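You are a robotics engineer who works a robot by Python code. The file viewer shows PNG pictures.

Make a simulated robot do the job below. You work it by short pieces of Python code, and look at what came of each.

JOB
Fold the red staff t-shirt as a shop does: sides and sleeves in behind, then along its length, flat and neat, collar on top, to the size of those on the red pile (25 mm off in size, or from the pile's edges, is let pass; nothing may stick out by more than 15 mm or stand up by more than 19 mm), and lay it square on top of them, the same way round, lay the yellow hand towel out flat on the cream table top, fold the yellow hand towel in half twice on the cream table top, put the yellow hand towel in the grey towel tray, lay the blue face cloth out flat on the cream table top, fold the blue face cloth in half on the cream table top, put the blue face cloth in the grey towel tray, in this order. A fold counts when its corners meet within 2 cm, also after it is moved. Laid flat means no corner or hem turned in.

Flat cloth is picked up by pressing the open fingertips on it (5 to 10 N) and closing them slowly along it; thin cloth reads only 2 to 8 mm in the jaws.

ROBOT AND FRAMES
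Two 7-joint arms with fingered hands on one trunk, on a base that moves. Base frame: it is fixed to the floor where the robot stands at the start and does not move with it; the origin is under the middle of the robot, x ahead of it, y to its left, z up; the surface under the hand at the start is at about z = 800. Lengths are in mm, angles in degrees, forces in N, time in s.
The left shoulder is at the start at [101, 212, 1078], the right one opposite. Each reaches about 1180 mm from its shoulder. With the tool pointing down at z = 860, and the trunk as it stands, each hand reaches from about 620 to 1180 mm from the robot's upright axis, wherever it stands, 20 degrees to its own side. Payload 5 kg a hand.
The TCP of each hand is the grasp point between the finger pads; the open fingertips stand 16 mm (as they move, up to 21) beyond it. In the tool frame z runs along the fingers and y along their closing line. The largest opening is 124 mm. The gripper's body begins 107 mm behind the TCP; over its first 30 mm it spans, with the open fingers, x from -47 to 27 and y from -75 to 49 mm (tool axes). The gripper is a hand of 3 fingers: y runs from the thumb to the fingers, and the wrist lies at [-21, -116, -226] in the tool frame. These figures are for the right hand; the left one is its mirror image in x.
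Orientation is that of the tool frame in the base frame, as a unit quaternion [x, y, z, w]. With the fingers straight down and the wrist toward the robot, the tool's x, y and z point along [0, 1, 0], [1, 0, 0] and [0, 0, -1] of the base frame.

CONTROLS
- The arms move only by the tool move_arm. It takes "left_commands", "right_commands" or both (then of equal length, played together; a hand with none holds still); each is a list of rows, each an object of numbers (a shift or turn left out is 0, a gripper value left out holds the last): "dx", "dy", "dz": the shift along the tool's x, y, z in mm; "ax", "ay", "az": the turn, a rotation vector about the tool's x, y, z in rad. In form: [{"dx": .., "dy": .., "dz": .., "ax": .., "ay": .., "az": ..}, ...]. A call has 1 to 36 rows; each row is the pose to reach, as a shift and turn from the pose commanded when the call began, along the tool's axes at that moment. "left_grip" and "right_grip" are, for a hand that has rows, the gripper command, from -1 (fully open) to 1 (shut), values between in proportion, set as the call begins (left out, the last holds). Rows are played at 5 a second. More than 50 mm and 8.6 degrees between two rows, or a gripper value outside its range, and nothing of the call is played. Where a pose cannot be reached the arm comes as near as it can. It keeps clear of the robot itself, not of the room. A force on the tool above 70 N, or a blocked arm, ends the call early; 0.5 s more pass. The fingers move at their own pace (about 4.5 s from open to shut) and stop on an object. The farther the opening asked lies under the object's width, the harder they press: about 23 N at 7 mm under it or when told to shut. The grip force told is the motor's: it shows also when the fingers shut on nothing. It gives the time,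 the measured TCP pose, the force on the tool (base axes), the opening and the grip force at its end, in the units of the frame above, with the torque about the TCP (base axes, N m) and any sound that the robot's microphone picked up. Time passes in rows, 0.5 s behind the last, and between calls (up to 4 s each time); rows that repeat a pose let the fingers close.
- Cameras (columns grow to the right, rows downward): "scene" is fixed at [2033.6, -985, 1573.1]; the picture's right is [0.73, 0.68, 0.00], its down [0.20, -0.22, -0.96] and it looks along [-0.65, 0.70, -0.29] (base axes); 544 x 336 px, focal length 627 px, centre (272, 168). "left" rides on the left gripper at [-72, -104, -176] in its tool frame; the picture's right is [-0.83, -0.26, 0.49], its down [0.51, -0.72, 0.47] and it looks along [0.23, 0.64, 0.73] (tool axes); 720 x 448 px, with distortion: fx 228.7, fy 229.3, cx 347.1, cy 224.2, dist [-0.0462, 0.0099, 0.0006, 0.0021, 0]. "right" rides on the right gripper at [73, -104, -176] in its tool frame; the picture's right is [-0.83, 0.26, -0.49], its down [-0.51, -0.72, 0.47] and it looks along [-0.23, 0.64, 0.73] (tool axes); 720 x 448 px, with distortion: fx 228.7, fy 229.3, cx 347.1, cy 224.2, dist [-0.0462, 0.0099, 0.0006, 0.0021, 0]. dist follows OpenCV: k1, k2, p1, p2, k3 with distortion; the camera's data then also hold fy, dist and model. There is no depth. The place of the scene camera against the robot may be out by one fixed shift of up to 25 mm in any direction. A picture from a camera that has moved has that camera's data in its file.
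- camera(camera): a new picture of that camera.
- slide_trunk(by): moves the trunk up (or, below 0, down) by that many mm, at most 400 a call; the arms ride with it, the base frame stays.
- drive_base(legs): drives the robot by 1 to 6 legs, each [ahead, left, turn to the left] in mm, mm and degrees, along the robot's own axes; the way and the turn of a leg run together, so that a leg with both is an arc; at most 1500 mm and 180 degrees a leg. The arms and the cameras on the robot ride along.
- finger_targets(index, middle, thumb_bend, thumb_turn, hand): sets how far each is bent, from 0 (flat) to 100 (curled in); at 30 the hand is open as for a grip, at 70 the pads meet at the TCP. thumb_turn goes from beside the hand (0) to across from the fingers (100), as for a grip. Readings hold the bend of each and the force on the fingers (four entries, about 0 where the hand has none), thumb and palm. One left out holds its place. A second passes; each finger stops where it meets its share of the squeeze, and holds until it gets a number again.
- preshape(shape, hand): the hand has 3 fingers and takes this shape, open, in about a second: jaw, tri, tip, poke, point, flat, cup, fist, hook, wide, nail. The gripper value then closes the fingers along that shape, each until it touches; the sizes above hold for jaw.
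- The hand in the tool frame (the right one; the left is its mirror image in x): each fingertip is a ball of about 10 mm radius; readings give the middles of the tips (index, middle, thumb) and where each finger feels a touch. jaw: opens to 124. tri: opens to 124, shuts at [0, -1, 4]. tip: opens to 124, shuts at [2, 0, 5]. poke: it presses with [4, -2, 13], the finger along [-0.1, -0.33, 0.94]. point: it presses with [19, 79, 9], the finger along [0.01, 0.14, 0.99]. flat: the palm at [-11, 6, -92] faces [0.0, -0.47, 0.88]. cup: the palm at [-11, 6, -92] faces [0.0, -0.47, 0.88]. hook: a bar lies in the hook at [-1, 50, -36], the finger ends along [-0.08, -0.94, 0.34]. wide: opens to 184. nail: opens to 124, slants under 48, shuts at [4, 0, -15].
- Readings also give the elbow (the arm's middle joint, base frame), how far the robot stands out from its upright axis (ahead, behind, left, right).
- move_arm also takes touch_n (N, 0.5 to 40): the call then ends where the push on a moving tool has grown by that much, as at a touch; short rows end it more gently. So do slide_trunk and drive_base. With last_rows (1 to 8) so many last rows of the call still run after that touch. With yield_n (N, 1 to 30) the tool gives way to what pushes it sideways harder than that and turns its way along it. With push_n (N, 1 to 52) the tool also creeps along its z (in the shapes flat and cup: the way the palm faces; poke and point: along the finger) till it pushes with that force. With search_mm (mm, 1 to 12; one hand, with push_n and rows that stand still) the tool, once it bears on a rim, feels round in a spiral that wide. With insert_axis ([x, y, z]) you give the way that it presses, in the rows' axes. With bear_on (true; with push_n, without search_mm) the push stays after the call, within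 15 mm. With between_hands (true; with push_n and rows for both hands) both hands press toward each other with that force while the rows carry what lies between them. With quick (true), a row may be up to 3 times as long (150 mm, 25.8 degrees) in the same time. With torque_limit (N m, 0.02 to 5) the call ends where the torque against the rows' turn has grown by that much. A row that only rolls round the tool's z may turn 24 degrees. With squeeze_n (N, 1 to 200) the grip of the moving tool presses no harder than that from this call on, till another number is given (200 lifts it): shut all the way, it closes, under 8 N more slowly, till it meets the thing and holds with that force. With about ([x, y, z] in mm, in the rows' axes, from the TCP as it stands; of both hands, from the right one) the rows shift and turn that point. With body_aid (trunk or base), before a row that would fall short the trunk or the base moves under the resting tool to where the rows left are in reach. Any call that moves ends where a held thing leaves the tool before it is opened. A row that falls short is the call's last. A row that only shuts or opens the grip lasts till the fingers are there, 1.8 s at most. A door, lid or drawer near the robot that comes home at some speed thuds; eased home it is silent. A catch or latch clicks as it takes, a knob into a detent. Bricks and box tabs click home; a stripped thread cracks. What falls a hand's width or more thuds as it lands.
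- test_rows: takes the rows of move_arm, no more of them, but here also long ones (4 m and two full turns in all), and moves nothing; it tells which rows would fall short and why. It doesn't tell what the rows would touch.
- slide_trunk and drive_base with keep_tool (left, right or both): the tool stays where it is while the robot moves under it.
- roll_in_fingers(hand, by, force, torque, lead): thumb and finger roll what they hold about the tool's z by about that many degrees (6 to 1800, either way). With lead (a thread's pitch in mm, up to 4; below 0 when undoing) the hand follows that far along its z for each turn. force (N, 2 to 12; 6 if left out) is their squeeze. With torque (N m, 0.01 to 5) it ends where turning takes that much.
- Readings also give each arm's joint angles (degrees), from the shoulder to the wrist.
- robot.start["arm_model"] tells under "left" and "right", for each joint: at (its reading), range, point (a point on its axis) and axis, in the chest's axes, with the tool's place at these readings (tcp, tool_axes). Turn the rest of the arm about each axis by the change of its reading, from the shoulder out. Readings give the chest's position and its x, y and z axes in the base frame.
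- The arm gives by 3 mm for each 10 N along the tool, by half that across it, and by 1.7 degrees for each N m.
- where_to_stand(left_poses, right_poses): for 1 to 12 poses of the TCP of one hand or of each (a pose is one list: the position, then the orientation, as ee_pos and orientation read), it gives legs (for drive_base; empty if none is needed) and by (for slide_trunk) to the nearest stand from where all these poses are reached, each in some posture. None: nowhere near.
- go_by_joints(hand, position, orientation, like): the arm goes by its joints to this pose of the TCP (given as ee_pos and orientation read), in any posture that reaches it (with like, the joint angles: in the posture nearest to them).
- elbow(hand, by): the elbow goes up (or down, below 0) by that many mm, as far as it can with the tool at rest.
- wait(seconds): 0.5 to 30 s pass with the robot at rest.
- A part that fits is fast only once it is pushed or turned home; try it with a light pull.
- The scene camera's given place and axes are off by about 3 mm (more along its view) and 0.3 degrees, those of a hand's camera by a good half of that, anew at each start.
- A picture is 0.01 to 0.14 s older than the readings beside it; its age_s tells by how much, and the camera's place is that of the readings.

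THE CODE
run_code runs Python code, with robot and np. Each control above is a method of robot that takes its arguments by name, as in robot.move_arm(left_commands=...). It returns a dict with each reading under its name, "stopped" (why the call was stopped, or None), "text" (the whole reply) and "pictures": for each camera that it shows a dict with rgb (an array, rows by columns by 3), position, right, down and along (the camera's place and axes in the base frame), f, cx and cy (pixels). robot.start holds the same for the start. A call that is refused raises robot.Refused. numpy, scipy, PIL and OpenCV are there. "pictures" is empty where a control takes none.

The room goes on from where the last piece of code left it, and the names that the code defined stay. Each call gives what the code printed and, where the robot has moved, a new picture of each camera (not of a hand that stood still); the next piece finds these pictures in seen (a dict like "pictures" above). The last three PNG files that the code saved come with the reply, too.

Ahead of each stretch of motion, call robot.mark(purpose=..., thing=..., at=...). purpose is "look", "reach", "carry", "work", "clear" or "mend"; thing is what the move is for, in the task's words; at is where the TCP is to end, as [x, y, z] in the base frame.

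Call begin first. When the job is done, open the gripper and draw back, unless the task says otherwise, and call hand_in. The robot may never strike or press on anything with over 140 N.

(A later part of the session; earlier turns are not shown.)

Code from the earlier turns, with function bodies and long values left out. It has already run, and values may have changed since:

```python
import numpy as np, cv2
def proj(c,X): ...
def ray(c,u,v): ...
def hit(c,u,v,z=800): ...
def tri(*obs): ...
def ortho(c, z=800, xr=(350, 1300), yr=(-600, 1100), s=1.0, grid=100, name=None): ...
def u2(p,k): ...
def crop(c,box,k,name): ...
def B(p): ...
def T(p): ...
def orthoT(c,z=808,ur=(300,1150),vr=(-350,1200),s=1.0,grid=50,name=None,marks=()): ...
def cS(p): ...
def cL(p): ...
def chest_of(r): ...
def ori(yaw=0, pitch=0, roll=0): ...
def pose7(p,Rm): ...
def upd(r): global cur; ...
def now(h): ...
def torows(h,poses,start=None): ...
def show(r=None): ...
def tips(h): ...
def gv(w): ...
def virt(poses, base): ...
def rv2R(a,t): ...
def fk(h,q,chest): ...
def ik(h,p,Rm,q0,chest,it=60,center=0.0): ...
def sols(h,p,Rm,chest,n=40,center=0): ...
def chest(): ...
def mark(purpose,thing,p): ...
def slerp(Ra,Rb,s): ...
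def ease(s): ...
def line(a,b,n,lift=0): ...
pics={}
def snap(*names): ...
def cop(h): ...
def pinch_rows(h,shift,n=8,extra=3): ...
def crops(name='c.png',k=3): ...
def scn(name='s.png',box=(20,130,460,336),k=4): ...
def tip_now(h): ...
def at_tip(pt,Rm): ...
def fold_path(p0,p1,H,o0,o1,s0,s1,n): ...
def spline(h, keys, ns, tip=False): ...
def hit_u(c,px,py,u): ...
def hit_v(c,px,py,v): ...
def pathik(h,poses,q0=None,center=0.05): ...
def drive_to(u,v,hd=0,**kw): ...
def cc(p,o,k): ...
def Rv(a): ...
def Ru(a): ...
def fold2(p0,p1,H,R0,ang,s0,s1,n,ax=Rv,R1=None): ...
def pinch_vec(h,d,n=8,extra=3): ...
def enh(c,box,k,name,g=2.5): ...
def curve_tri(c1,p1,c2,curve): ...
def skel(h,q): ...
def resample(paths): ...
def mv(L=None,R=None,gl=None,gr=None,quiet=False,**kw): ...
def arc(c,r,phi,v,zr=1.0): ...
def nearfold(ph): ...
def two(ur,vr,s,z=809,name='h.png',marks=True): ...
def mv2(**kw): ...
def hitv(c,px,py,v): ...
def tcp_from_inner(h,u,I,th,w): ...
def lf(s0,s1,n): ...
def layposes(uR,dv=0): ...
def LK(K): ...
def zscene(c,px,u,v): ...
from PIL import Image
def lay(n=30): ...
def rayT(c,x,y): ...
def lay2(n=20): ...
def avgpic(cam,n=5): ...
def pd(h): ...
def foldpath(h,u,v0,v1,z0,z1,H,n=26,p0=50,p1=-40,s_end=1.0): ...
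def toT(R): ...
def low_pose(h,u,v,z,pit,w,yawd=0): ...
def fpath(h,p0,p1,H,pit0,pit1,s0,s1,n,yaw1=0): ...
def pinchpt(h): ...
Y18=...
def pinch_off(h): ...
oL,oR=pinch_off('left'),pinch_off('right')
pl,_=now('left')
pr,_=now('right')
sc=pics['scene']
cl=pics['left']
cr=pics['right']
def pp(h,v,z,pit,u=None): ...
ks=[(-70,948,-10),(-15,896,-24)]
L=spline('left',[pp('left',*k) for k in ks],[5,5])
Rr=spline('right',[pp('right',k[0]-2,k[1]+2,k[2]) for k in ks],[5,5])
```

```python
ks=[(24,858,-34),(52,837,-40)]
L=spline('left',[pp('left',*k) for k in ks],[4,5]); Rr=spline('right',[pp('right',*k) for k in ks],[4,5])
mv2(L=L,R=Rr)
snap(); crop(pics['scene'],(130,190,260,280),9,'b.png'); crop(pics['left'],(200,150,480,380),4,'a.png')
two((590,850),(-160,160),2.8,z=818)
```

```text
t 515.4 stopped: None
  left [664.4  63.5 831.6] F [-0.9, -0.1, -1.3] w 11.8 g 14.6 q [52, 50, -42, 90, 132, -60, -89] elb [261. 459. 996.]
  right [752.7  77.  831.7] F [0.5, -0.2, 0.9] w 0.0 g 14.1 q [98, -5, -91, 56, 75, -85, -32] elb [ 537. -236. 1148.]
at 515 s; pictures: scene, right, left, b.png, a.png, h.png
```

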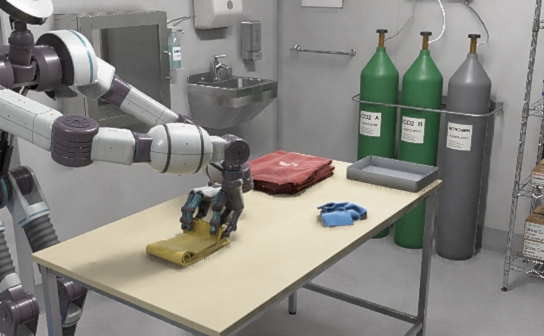

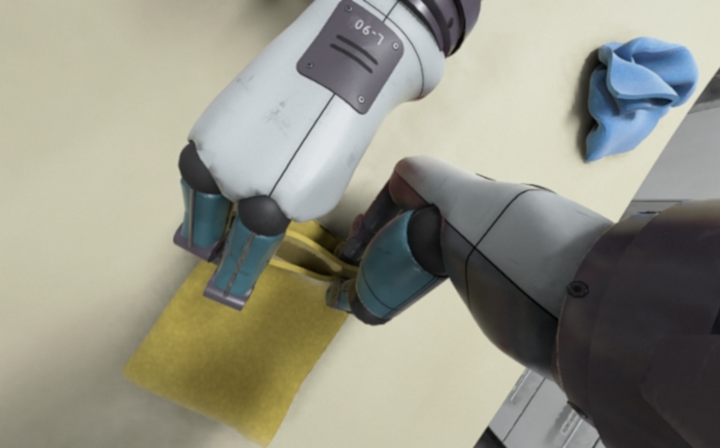

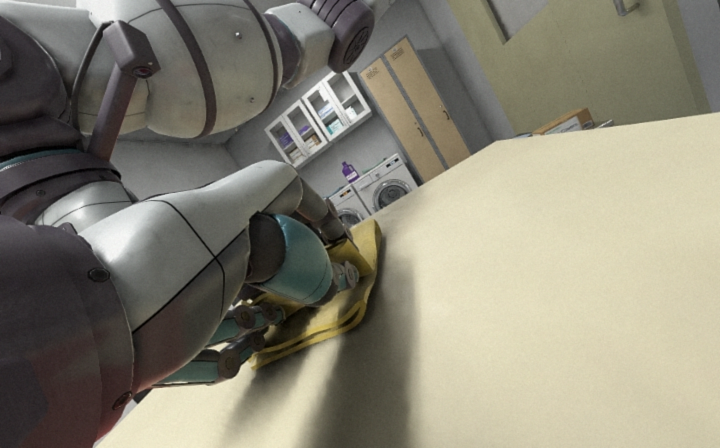

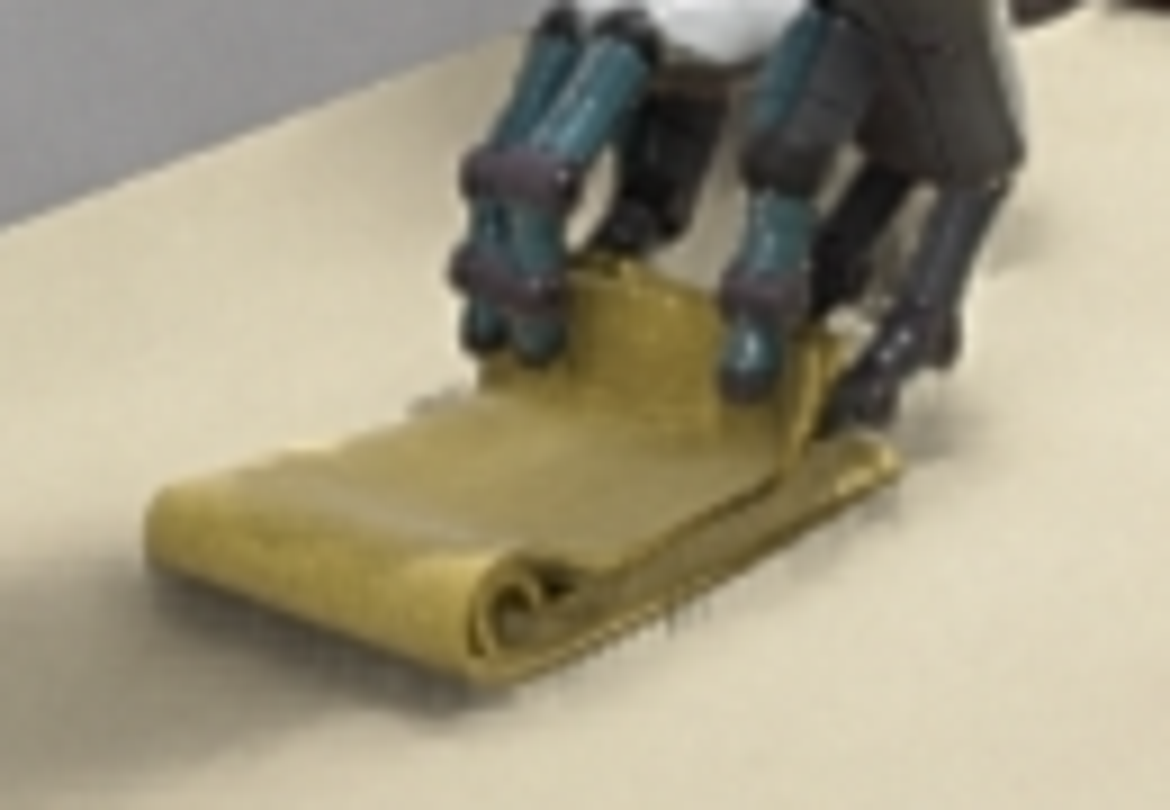

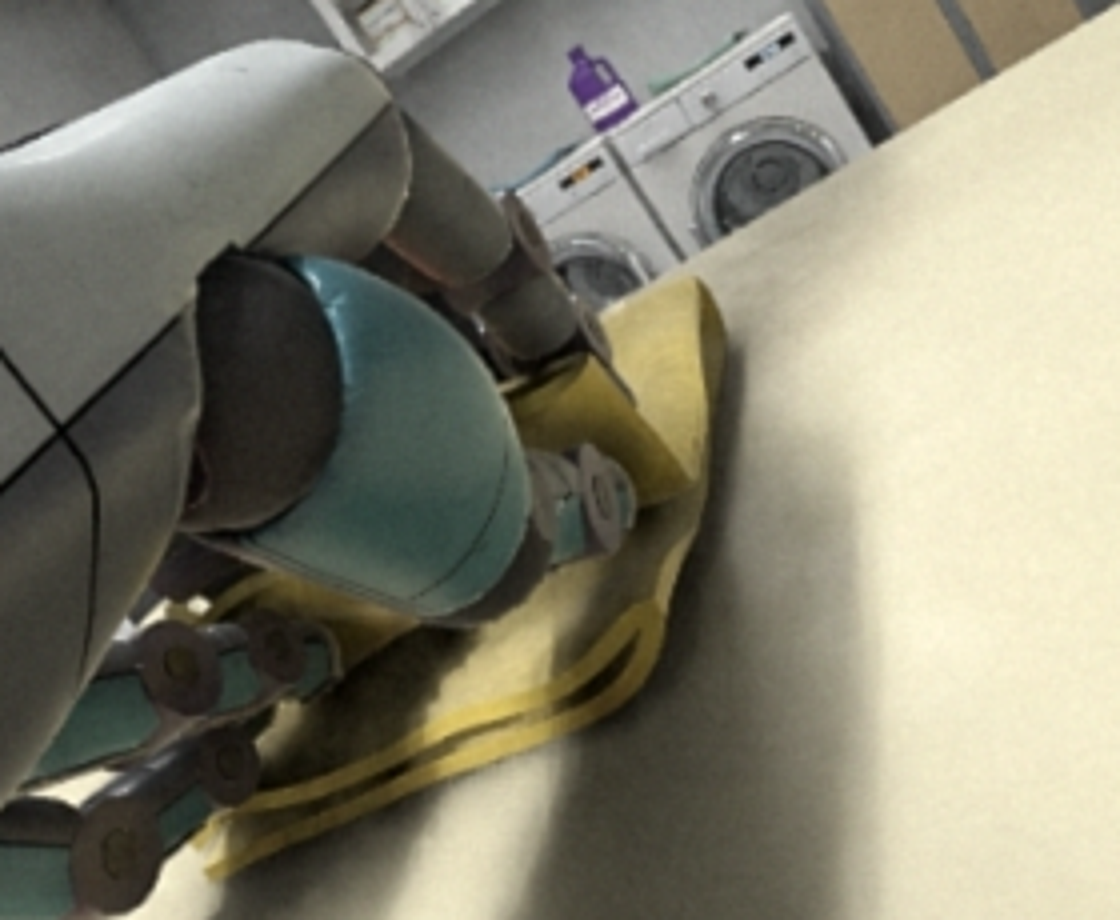

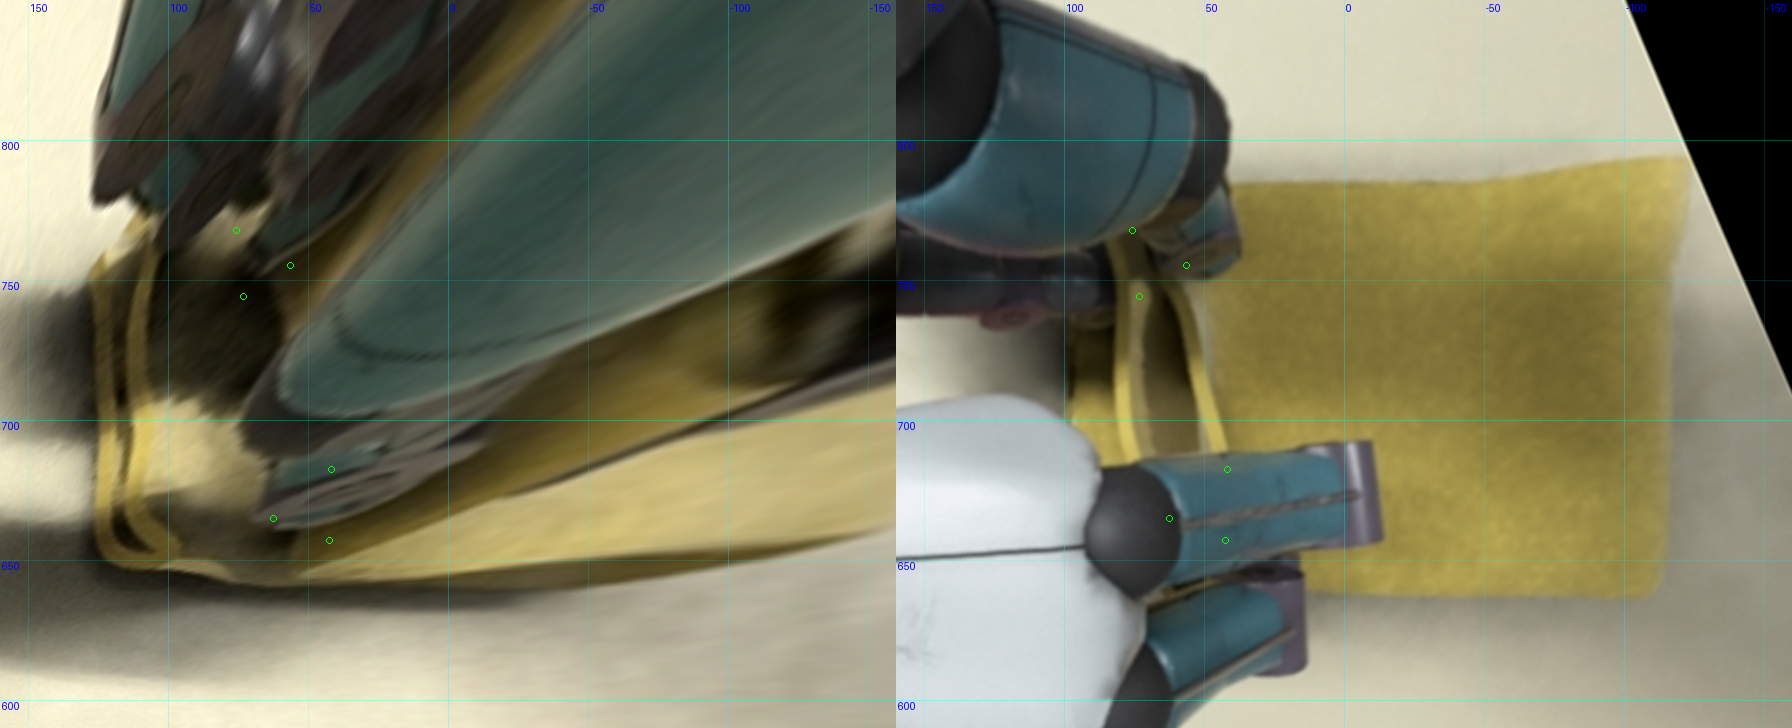

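```python
pl,Rl=now('left'); pr,Rr_=now('right')
mark('clear','yellow hand towel',[690,170,920])
mv2(L=spline('left',[(pl+[0,5,0],Rl)],[2]),R=spline('right',[(pr+[0,5,0],Rr_)],[2]))
pl,Rl=now('left'); pr,Rr_=now('right')
L=spline('left',[(pl+[0,-2,11],Rl)],[4]); Rr=spline('right',[(pr+[0,-2,11],Rr_)],[4])
L+=[L[-1]]; Rr+=[Rr[-1]]
def seg(a,b,n): return [(a[0]+(b-a[0])*ease(i/n),a[1]) for i in range(1,n+1)]
L+=seg(L[-1],pl+[0,62,9],6); Rr+=seg(Rr[-1],pr+[0,62,9],6)
r=mv(L,Rr,gv(34),gv(34))
snap(); crop(pics['scene'],(130,190,260,280),9,'b.png'); crop(pics['left'],(200,150,480,380),4,'a.png')
two((590,850),(-160,160),2.8,z=818)
```

```text
t 516.3 stopped: None
  left [664.7  68.4 832.3] F [-0.8, -0.3, -1.0] w 11.8 g 13.9 q [52, 50, -41, 89, 133, -60, -89] elb [260. 460. 998.]
  right [752.9  82.4 831.7] F [0.8, -0.2, 0.8] w 0.0 g 13.9 q [99, -6, -92, 56, 76, -84, -32] elb [ 536. -230. 1152.]
t 519.0 stopped: None
  left [664.7 131.  840.2] F [-1.0, -0.3, -0.2] w 33.4 g 0.0 q [51, 53, -38, 86, 136, -66, -92] elb [ 247.  479. 1014.]
  right [752.9 143.9 840.8] F [0.3, -0.1, 0.8] w 34.8 g 0.1 q [99, -15, -91, 44, 76, -84, -34] elb [ 519. -157. 1158.]
at 519 s; pictures: scene, right, left, b.png, a.png, h.png
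```

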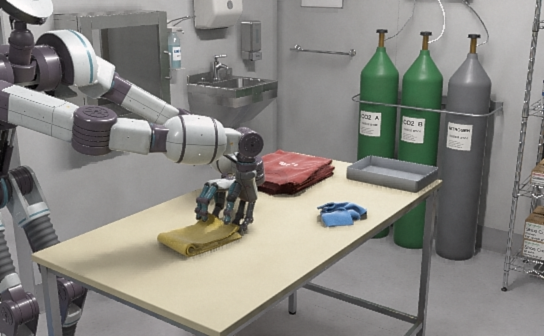

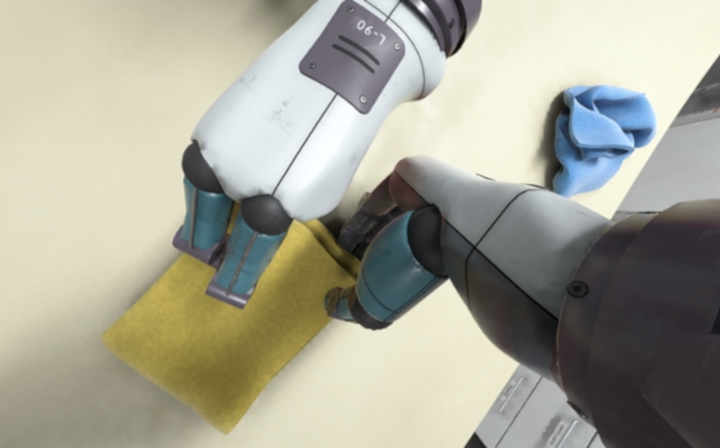

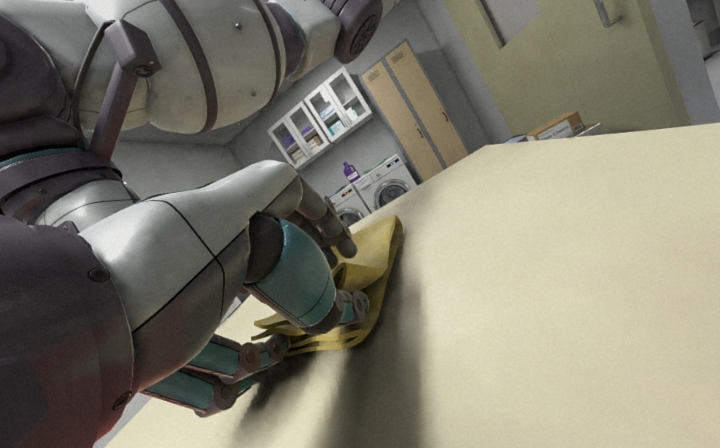

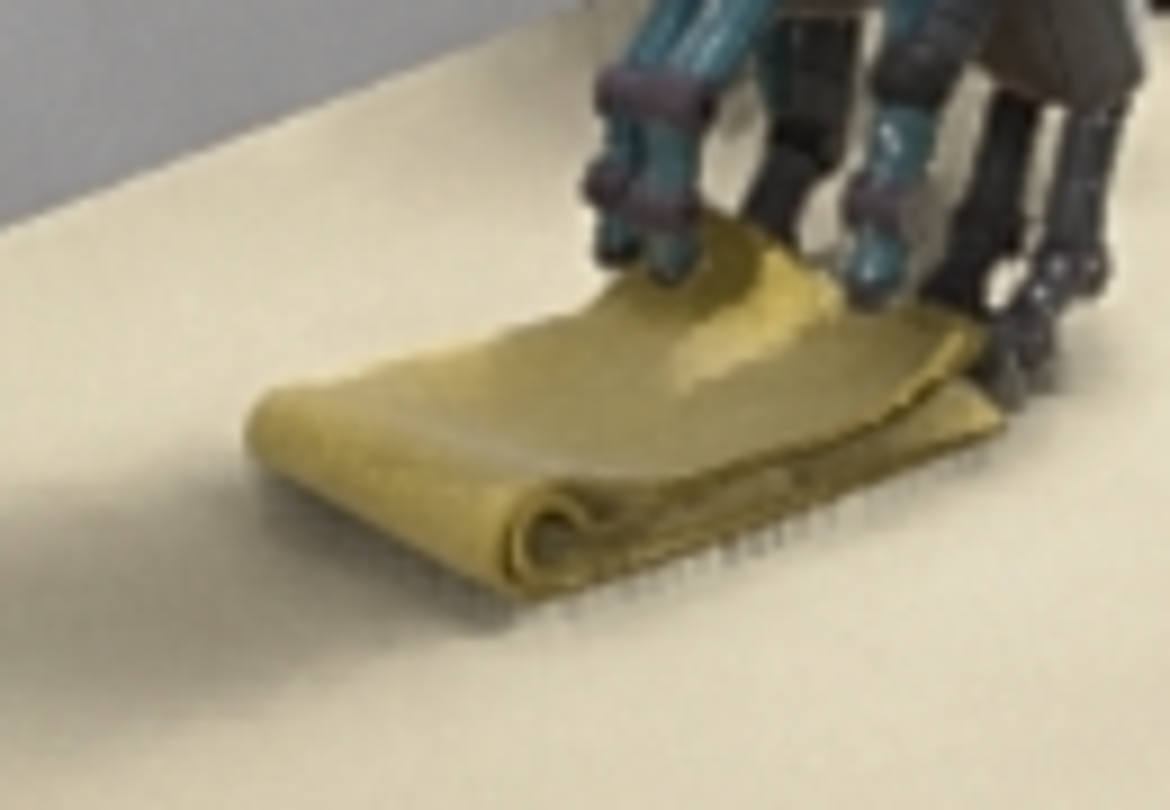

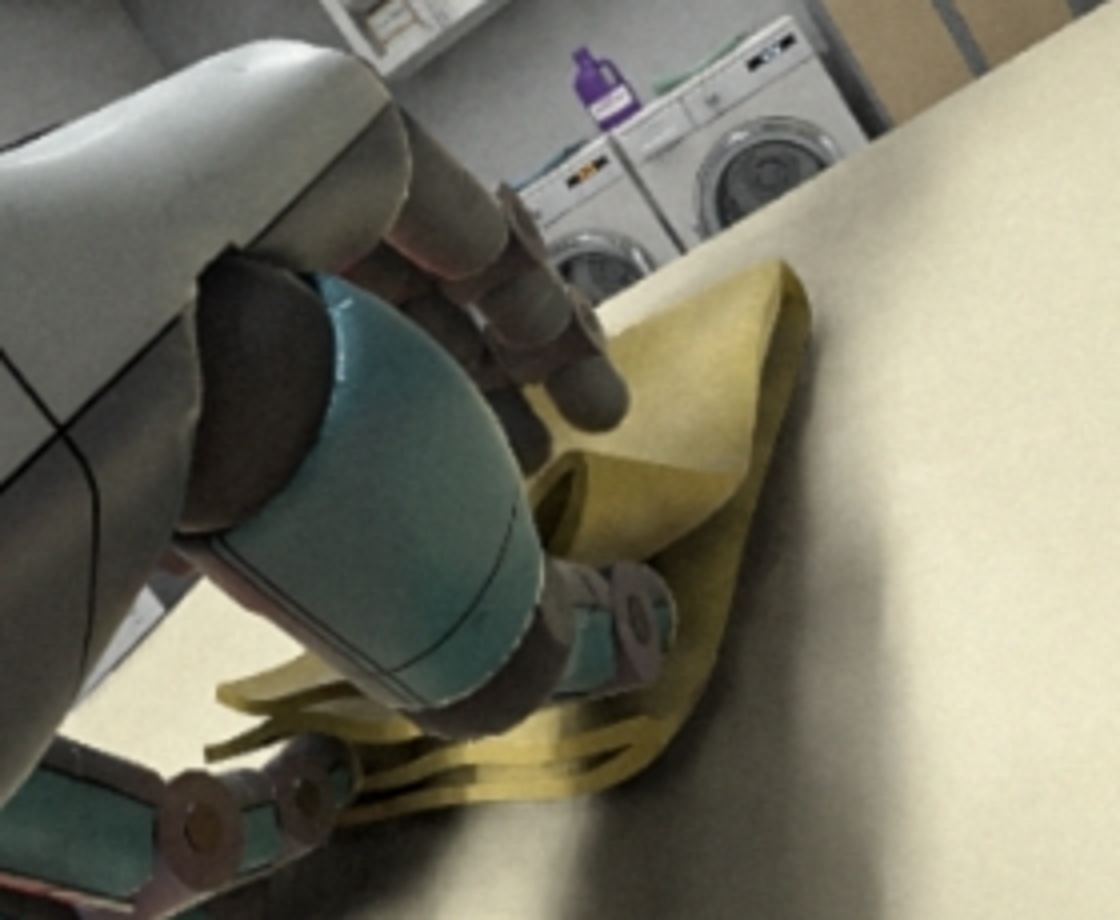

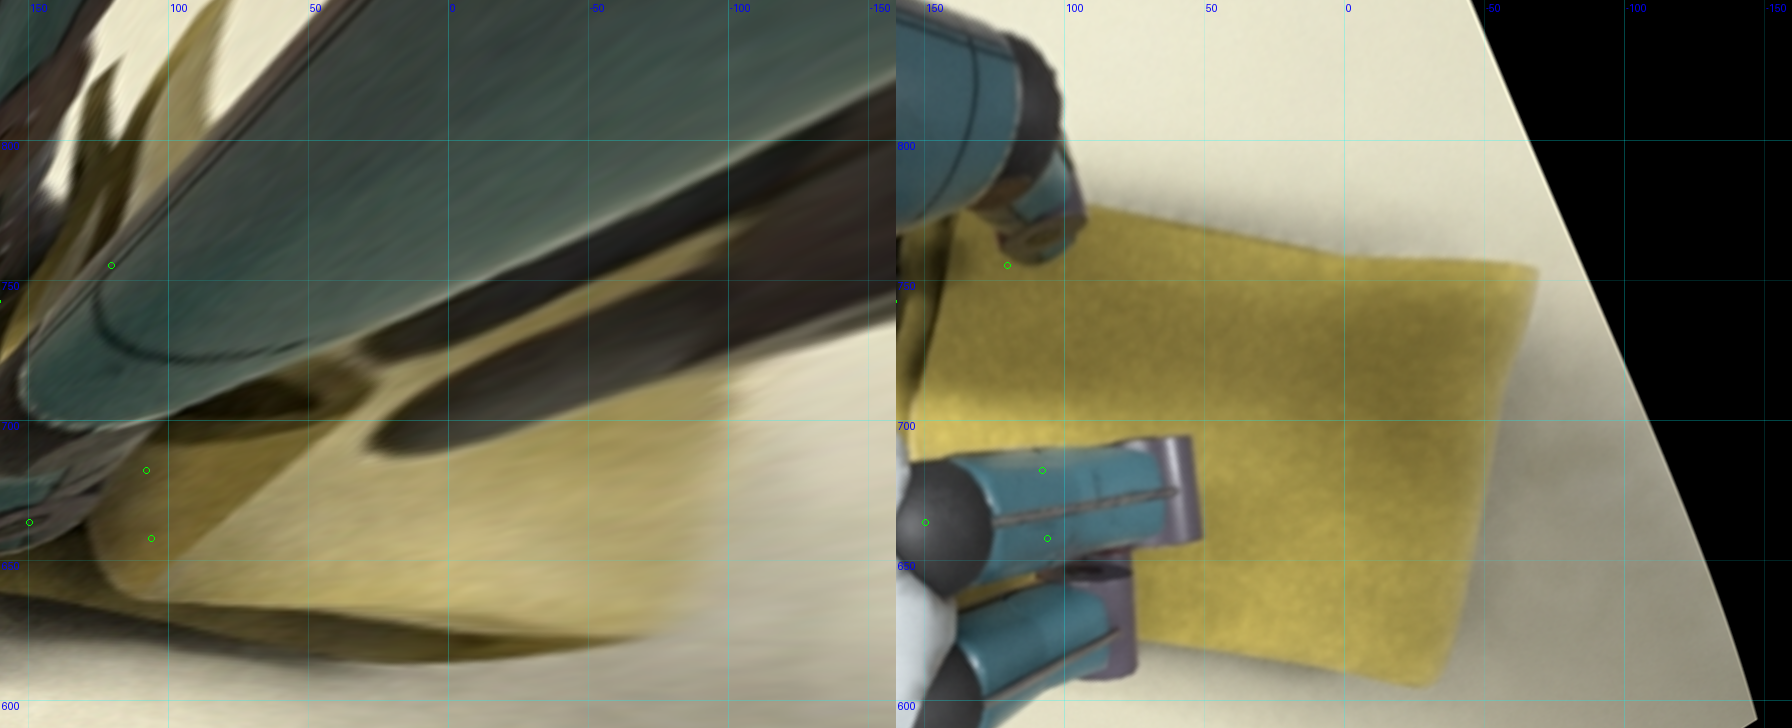

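```python
print(tips('left'),tips('right'))
pl,Rl=now('left'); pr,Rr_=now('right')
L=spline('left',[(pl+[0,8,9],Rl),(pl+[-2,40,26],Rl),(np.array([660,205,905.]),ori(-82,22))],[2,3,5])
Rr=spline('right',[(pr+[0,8,9],Rr_),(pr+[5,30,35],ori(94,-32)),(np.array([800,150,935.]),ori(85,-10))],[2,3,5])
t=robot.test_rows(left_commands=torows('left',L),right_commands=torows('right',Rr))['text']; print(t[:100])
r=mv(L,Rr)
snap(); Y19=dict(pics); crop(pics['scene'],(140,190,270,280),9,'b.png'); crop(pics['left'],(260,170,480,380),5,'a.png')
two((560,830),(-110,210),2.8,z=818)
```

```text
[[657.60632011 105.98139189 853.61029846]
 [681.84712668 107.67718196 854.10788561]
 [663.39639169 149.43070401 819.81337038]] [[742.25491368 160.91959512 819.82823798]
 [767.50898752 162.45528008 819.57639175]
 [755.21159537 120.2832135  856.73296515]]
every row is in reach
left fingertips at the last pose, as now bent (base frame): [[628.0, 258.0, 91
t 521.5 stopped: None
  left [660.4 205.  905. ] F [-0.5, -0.2, -0.8] w 33.8 g 0.1 q [58, 64, -42, 95, 126, -63, -76] elb [ 234.  533. 1102.]
  right [800.2 150.6 934.5] F [0.1, 0.0, 0.6] w 34.8 g 0.0 q [102, 0, -82, 59, 89, -67, -30] elb [ 549. -280. 1180.]
at 521 s; pictures: scene, right, left, b.png, a.png, h.png
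```

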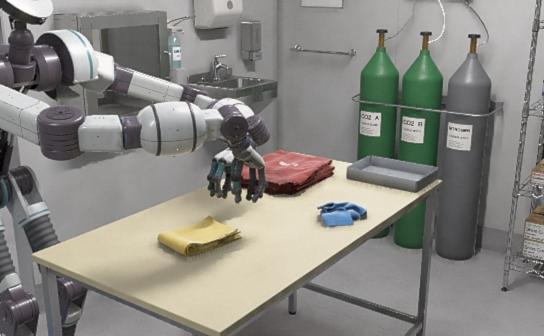

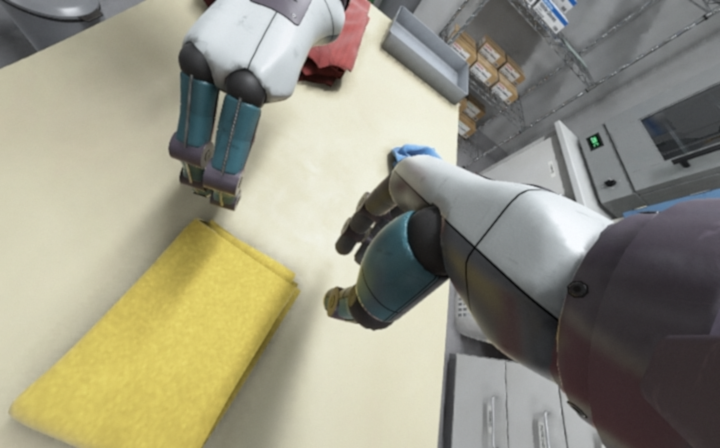

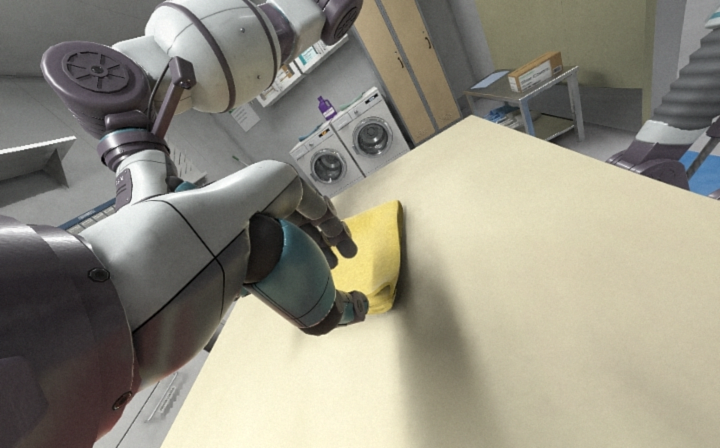

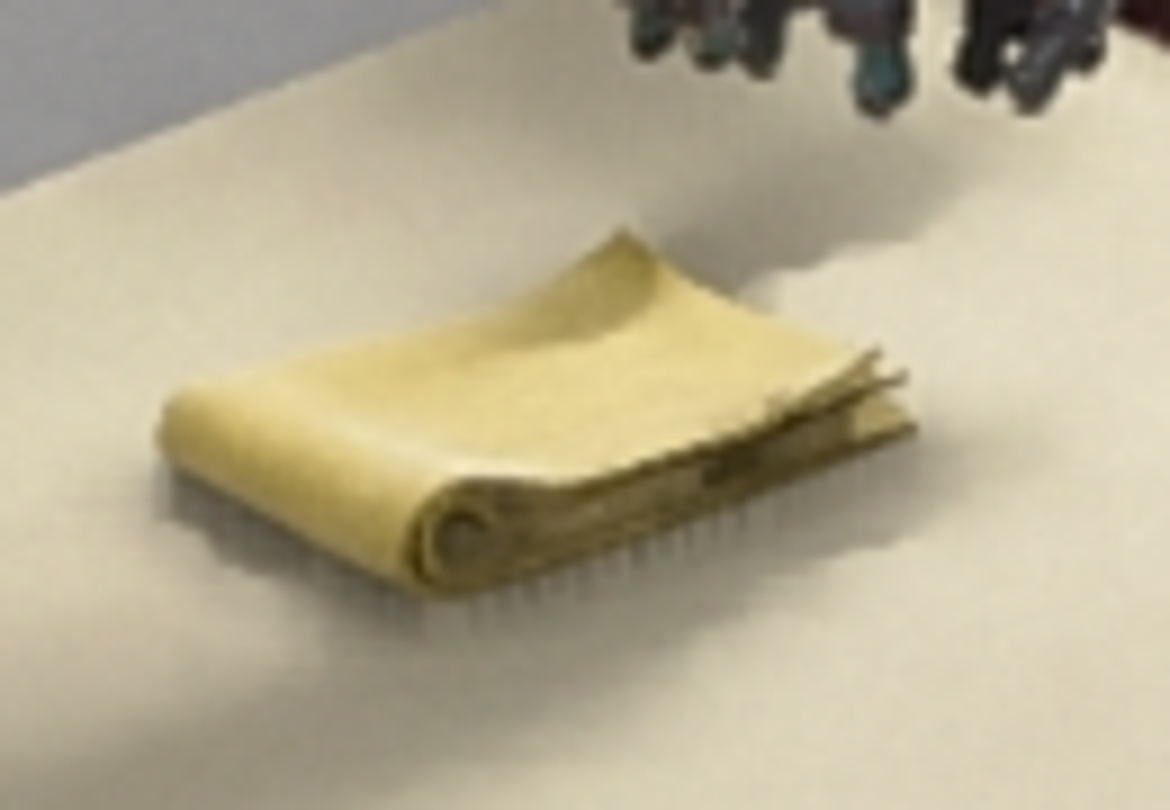

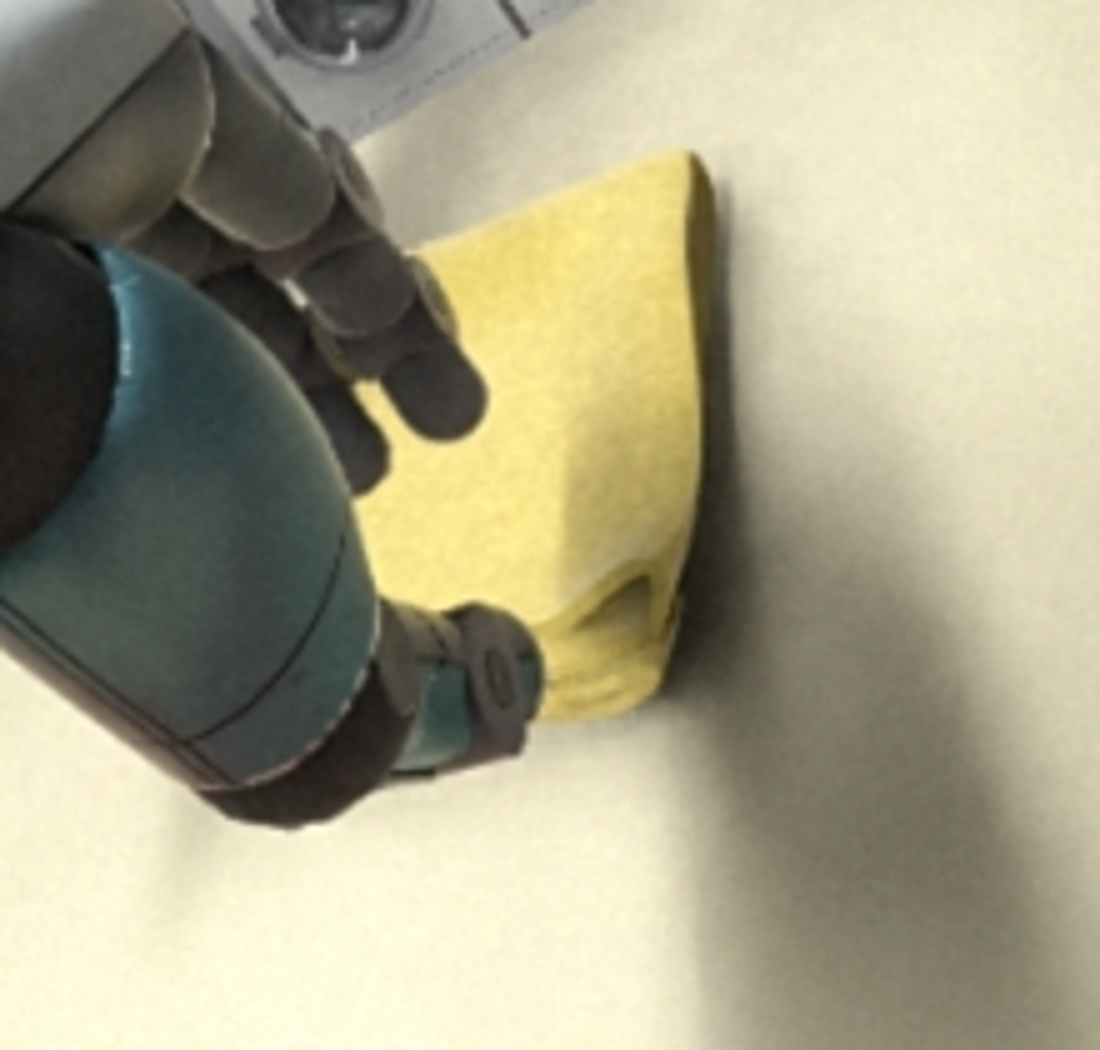

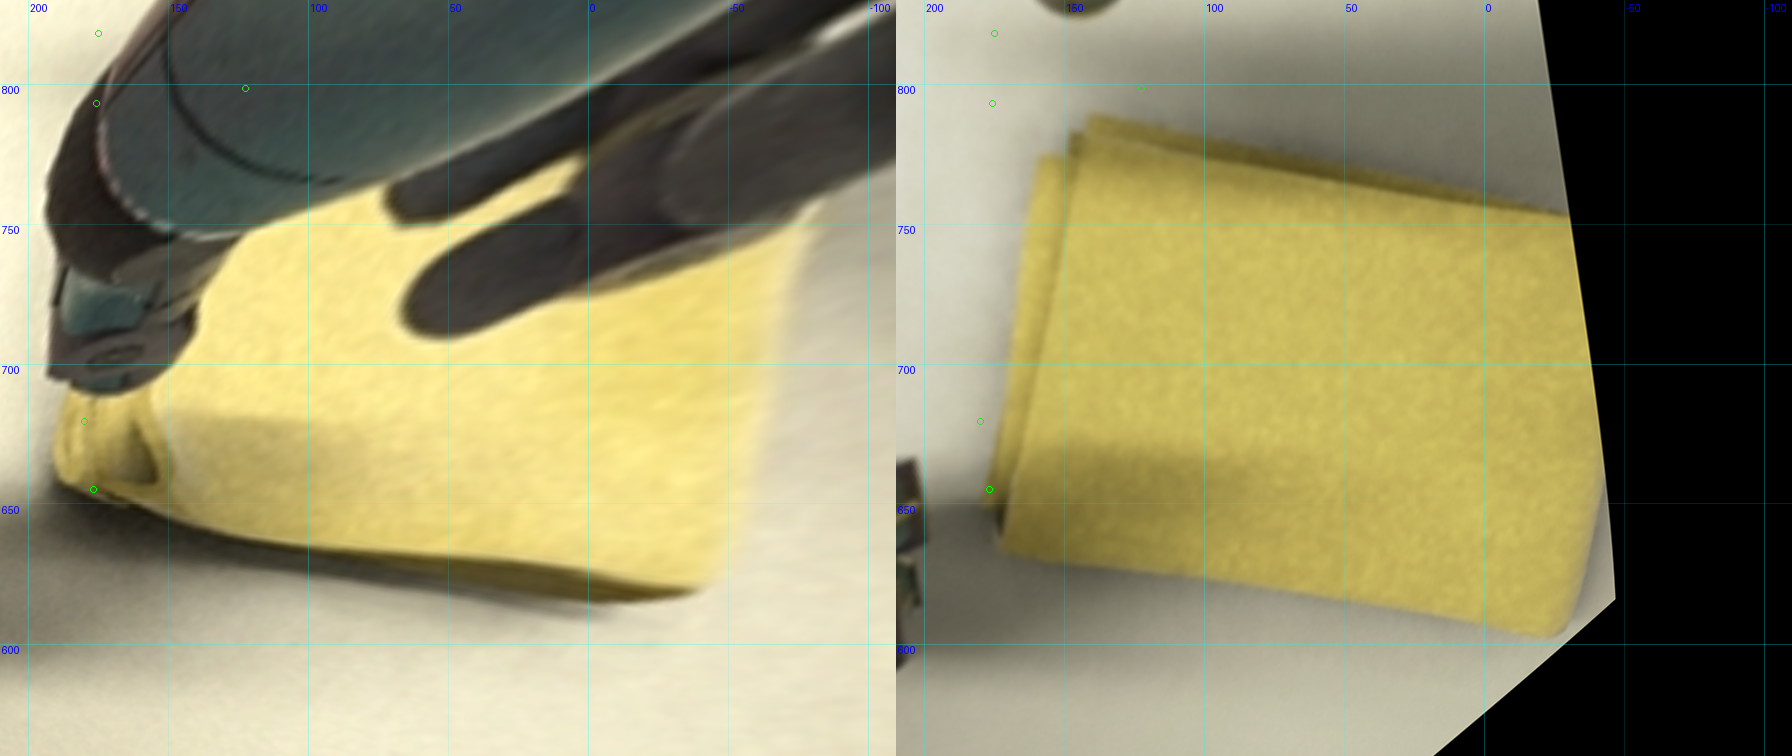

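```python
sc=pics['scene']; cl=pics['left']; cr=pics['right']
a=avgpic('scene'); Image.fromarray(a.astype(np.uint8)).crop((220,220,250,245)).resize((1080,900),Image.LANCZOS).save('a.png')
a=avgpic('right'); Image.fromarray(np.clip((a-40)*1.5,0,255).astype(np.uint8)).crop((265,255,315,305)).resize((1000,1000),Image.LANCZOS).save('b.png')
```

```text
at 521 s; pictures: a.png, b.png
```

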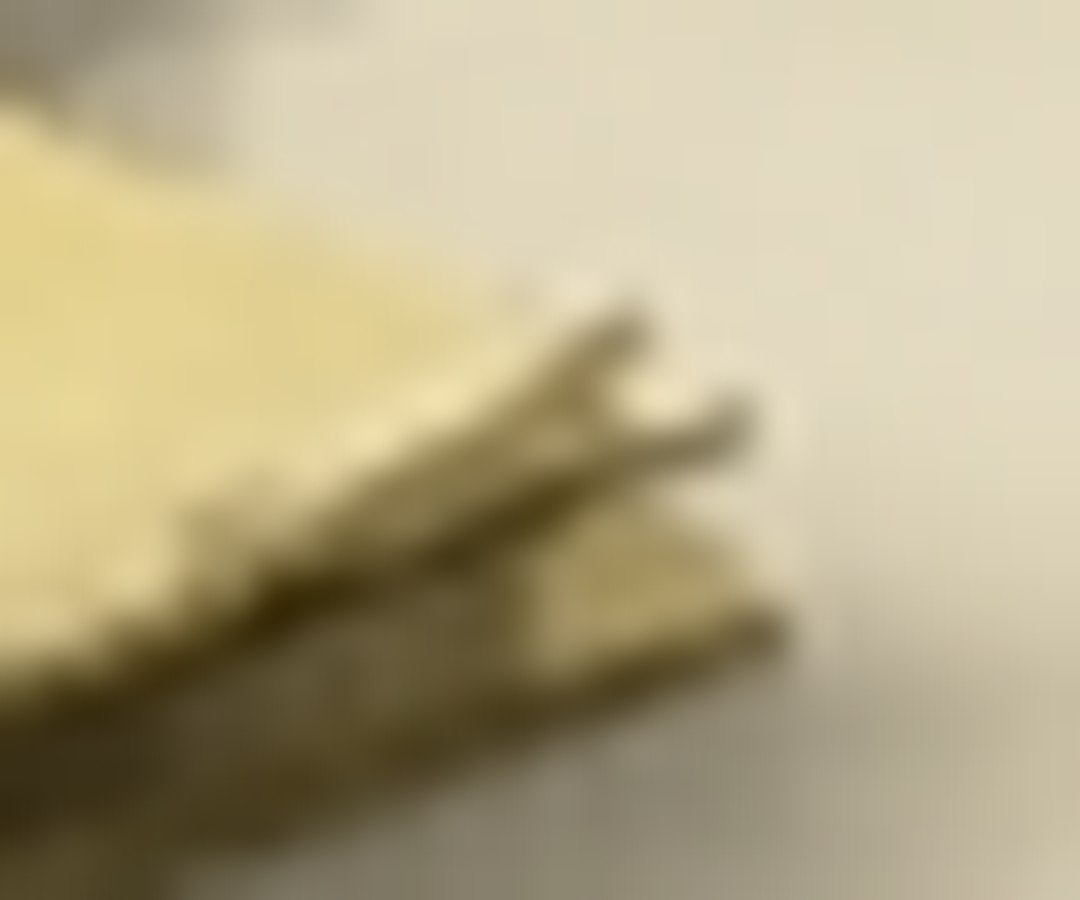

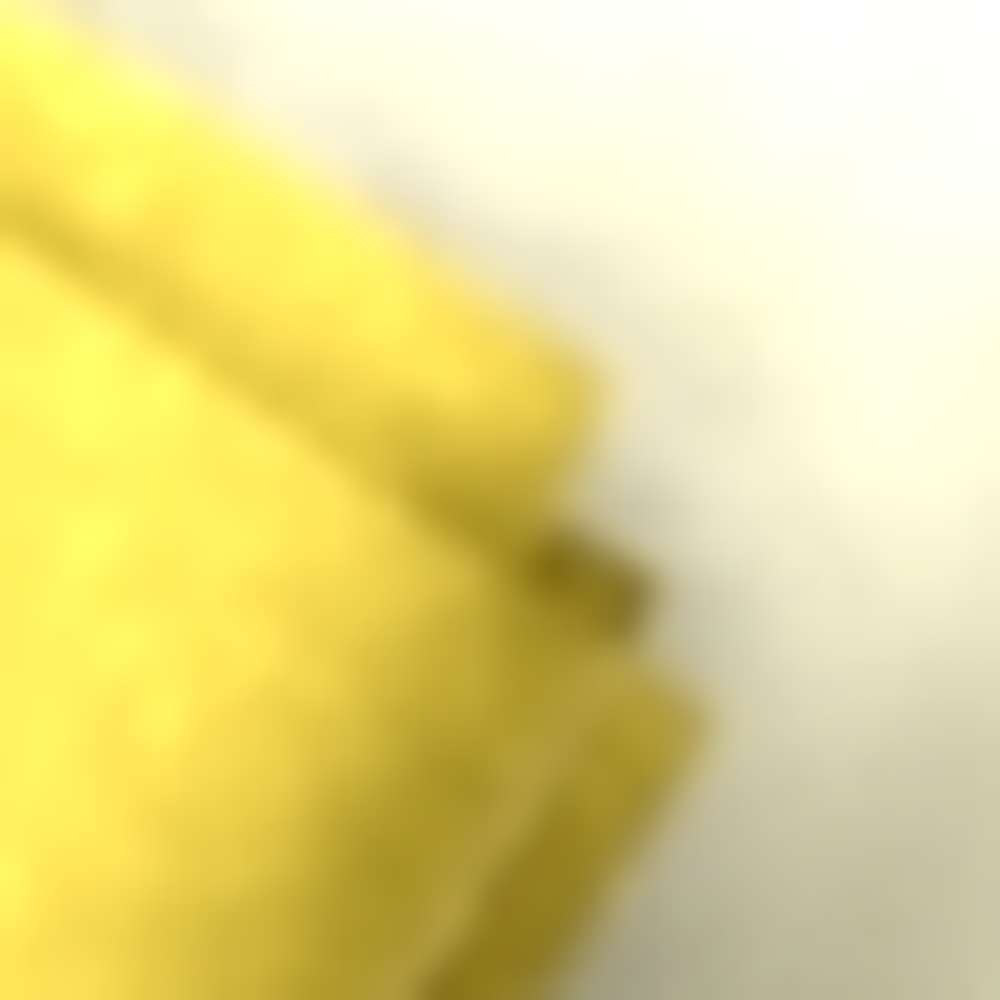

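```python
P=[]
for nm,s_,r_ in [('top',(640,310),(660,585)),('second',(755,405),(605,380)),('third',(790,625),(712,712))]:
    X,res=tri((sc,220+s_[0]/36-0.5,220+s_[1]/36-0.5),(cr,265+r_[0]/20-0.5,255+r_[1]/20-0.5)); P.append(T(X)); print(nm,np.round(T(X),1),np.round(res,1))
for nm,obs in [('near top corner',((sc,140+625/9,190+228/9),(cl,260+655/5,170+560/5))),('near top corner',((cr,196.5,219.5),(cl,260+655/5,170+560/5))),('near top corner',((cr,196.5,219.5),(sc,140+625/9,190+228/9)))]:
    X,res=tri(*obs); print(nm,np.round(T(X),1),np.round(res,1))
```

```text
top [777.  141.5 837.8] [2.9 2.9]
second [773.4 157.6 821.9] [0.4 0.4]
third [790.1 141.8 811.5] [0.9 0.9]
near top corner [643.3 168.2 838.2] [4. 4.]
near top corner [643.9 168.  836.8] [3.3 3.3]
near top corner [641.3 165.4 839.6] [0.5 0.5]
at 521 s; pictures: none, as the robot has not moved
```

```python
bb=np.array([0.98,-0.18,0]); aa=np.array([0.18,0.98,0])
RLs=ori(-100,0); RRs=ori(80,0)
print(np.round(toT(RLs),2),np.round(toT(RRs),2))
M0=np.array([615,113,825.]); I0=np.array([797,99,816.])
tL=M0-toT(RLs)@np.array([16,27,4.5]); tR=I0-toT(RRs)@np.array([9,27,4.5])
L=spline('left',[(tL+[-4,10,45],RLs),(tL,RLs)],[7,4]); Rr=spline('right',[(tR+[4,8,50],RRs),(tR,RRs)],[7,4])
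t=robot.test_rows(left_commands=torows('left',L),right_commands=torows('right',Rr))['text']; print(t[:100])
mark('work','square up the folded yellow hand towel',tL)
mv2(L=L,R=Rr)
snap(); print(tips('left'),tips('right'))
crop(pics['scene'],(140,190,270,280),9,'b.png'); crop(pics['left'],(260,170,480,380),5,'a.png')
two((560,830),(-80,240),2.8,z=820)
```

```text
[[ 0.98 -0.17  0.  ]
 [-0.17 -0.98  0.  ]
 [ 0.    0.   -1.  ]] [[-0.98  0.17  0.  ]
 [ 0.17  0.98  0.  ]
 [ 0.    0.   -1.  ]]
every row is in reach
left fingertips at the last pose, as now bent (base frame): [[571.0, 190.0, 82
t 524.2 stopped: None
  left [603.5 142.5 829.5] F [-0.2, -0.3, 0.0] w 33.8 g 0.1 q [66, 58, -54, 104, 99, -72, -67] elb [ 281.  504. 1084.]
  right [800.6  69.8 820.9] F [-0.1, 0.2, 0.7] w 34.8 g 0.0 q [91, 13, -80, 69, 86, -53, -32] elb [ 519. -386. 1095.]
[[590.09026632 117.00419542 824.24836086]
 [613.97505306 112.5059416  824.39894173]
 [608.7520028  170.21068031 826.00607448]] [[796.2885517   96.53489672 816.41514599]
 [821.24240452  93.42456223 815.91409807]
 [795.97703091  41.77369731 817.95592309]]
at 524 s; pictures: scene, right, left, b.png, a.png, h.png
```

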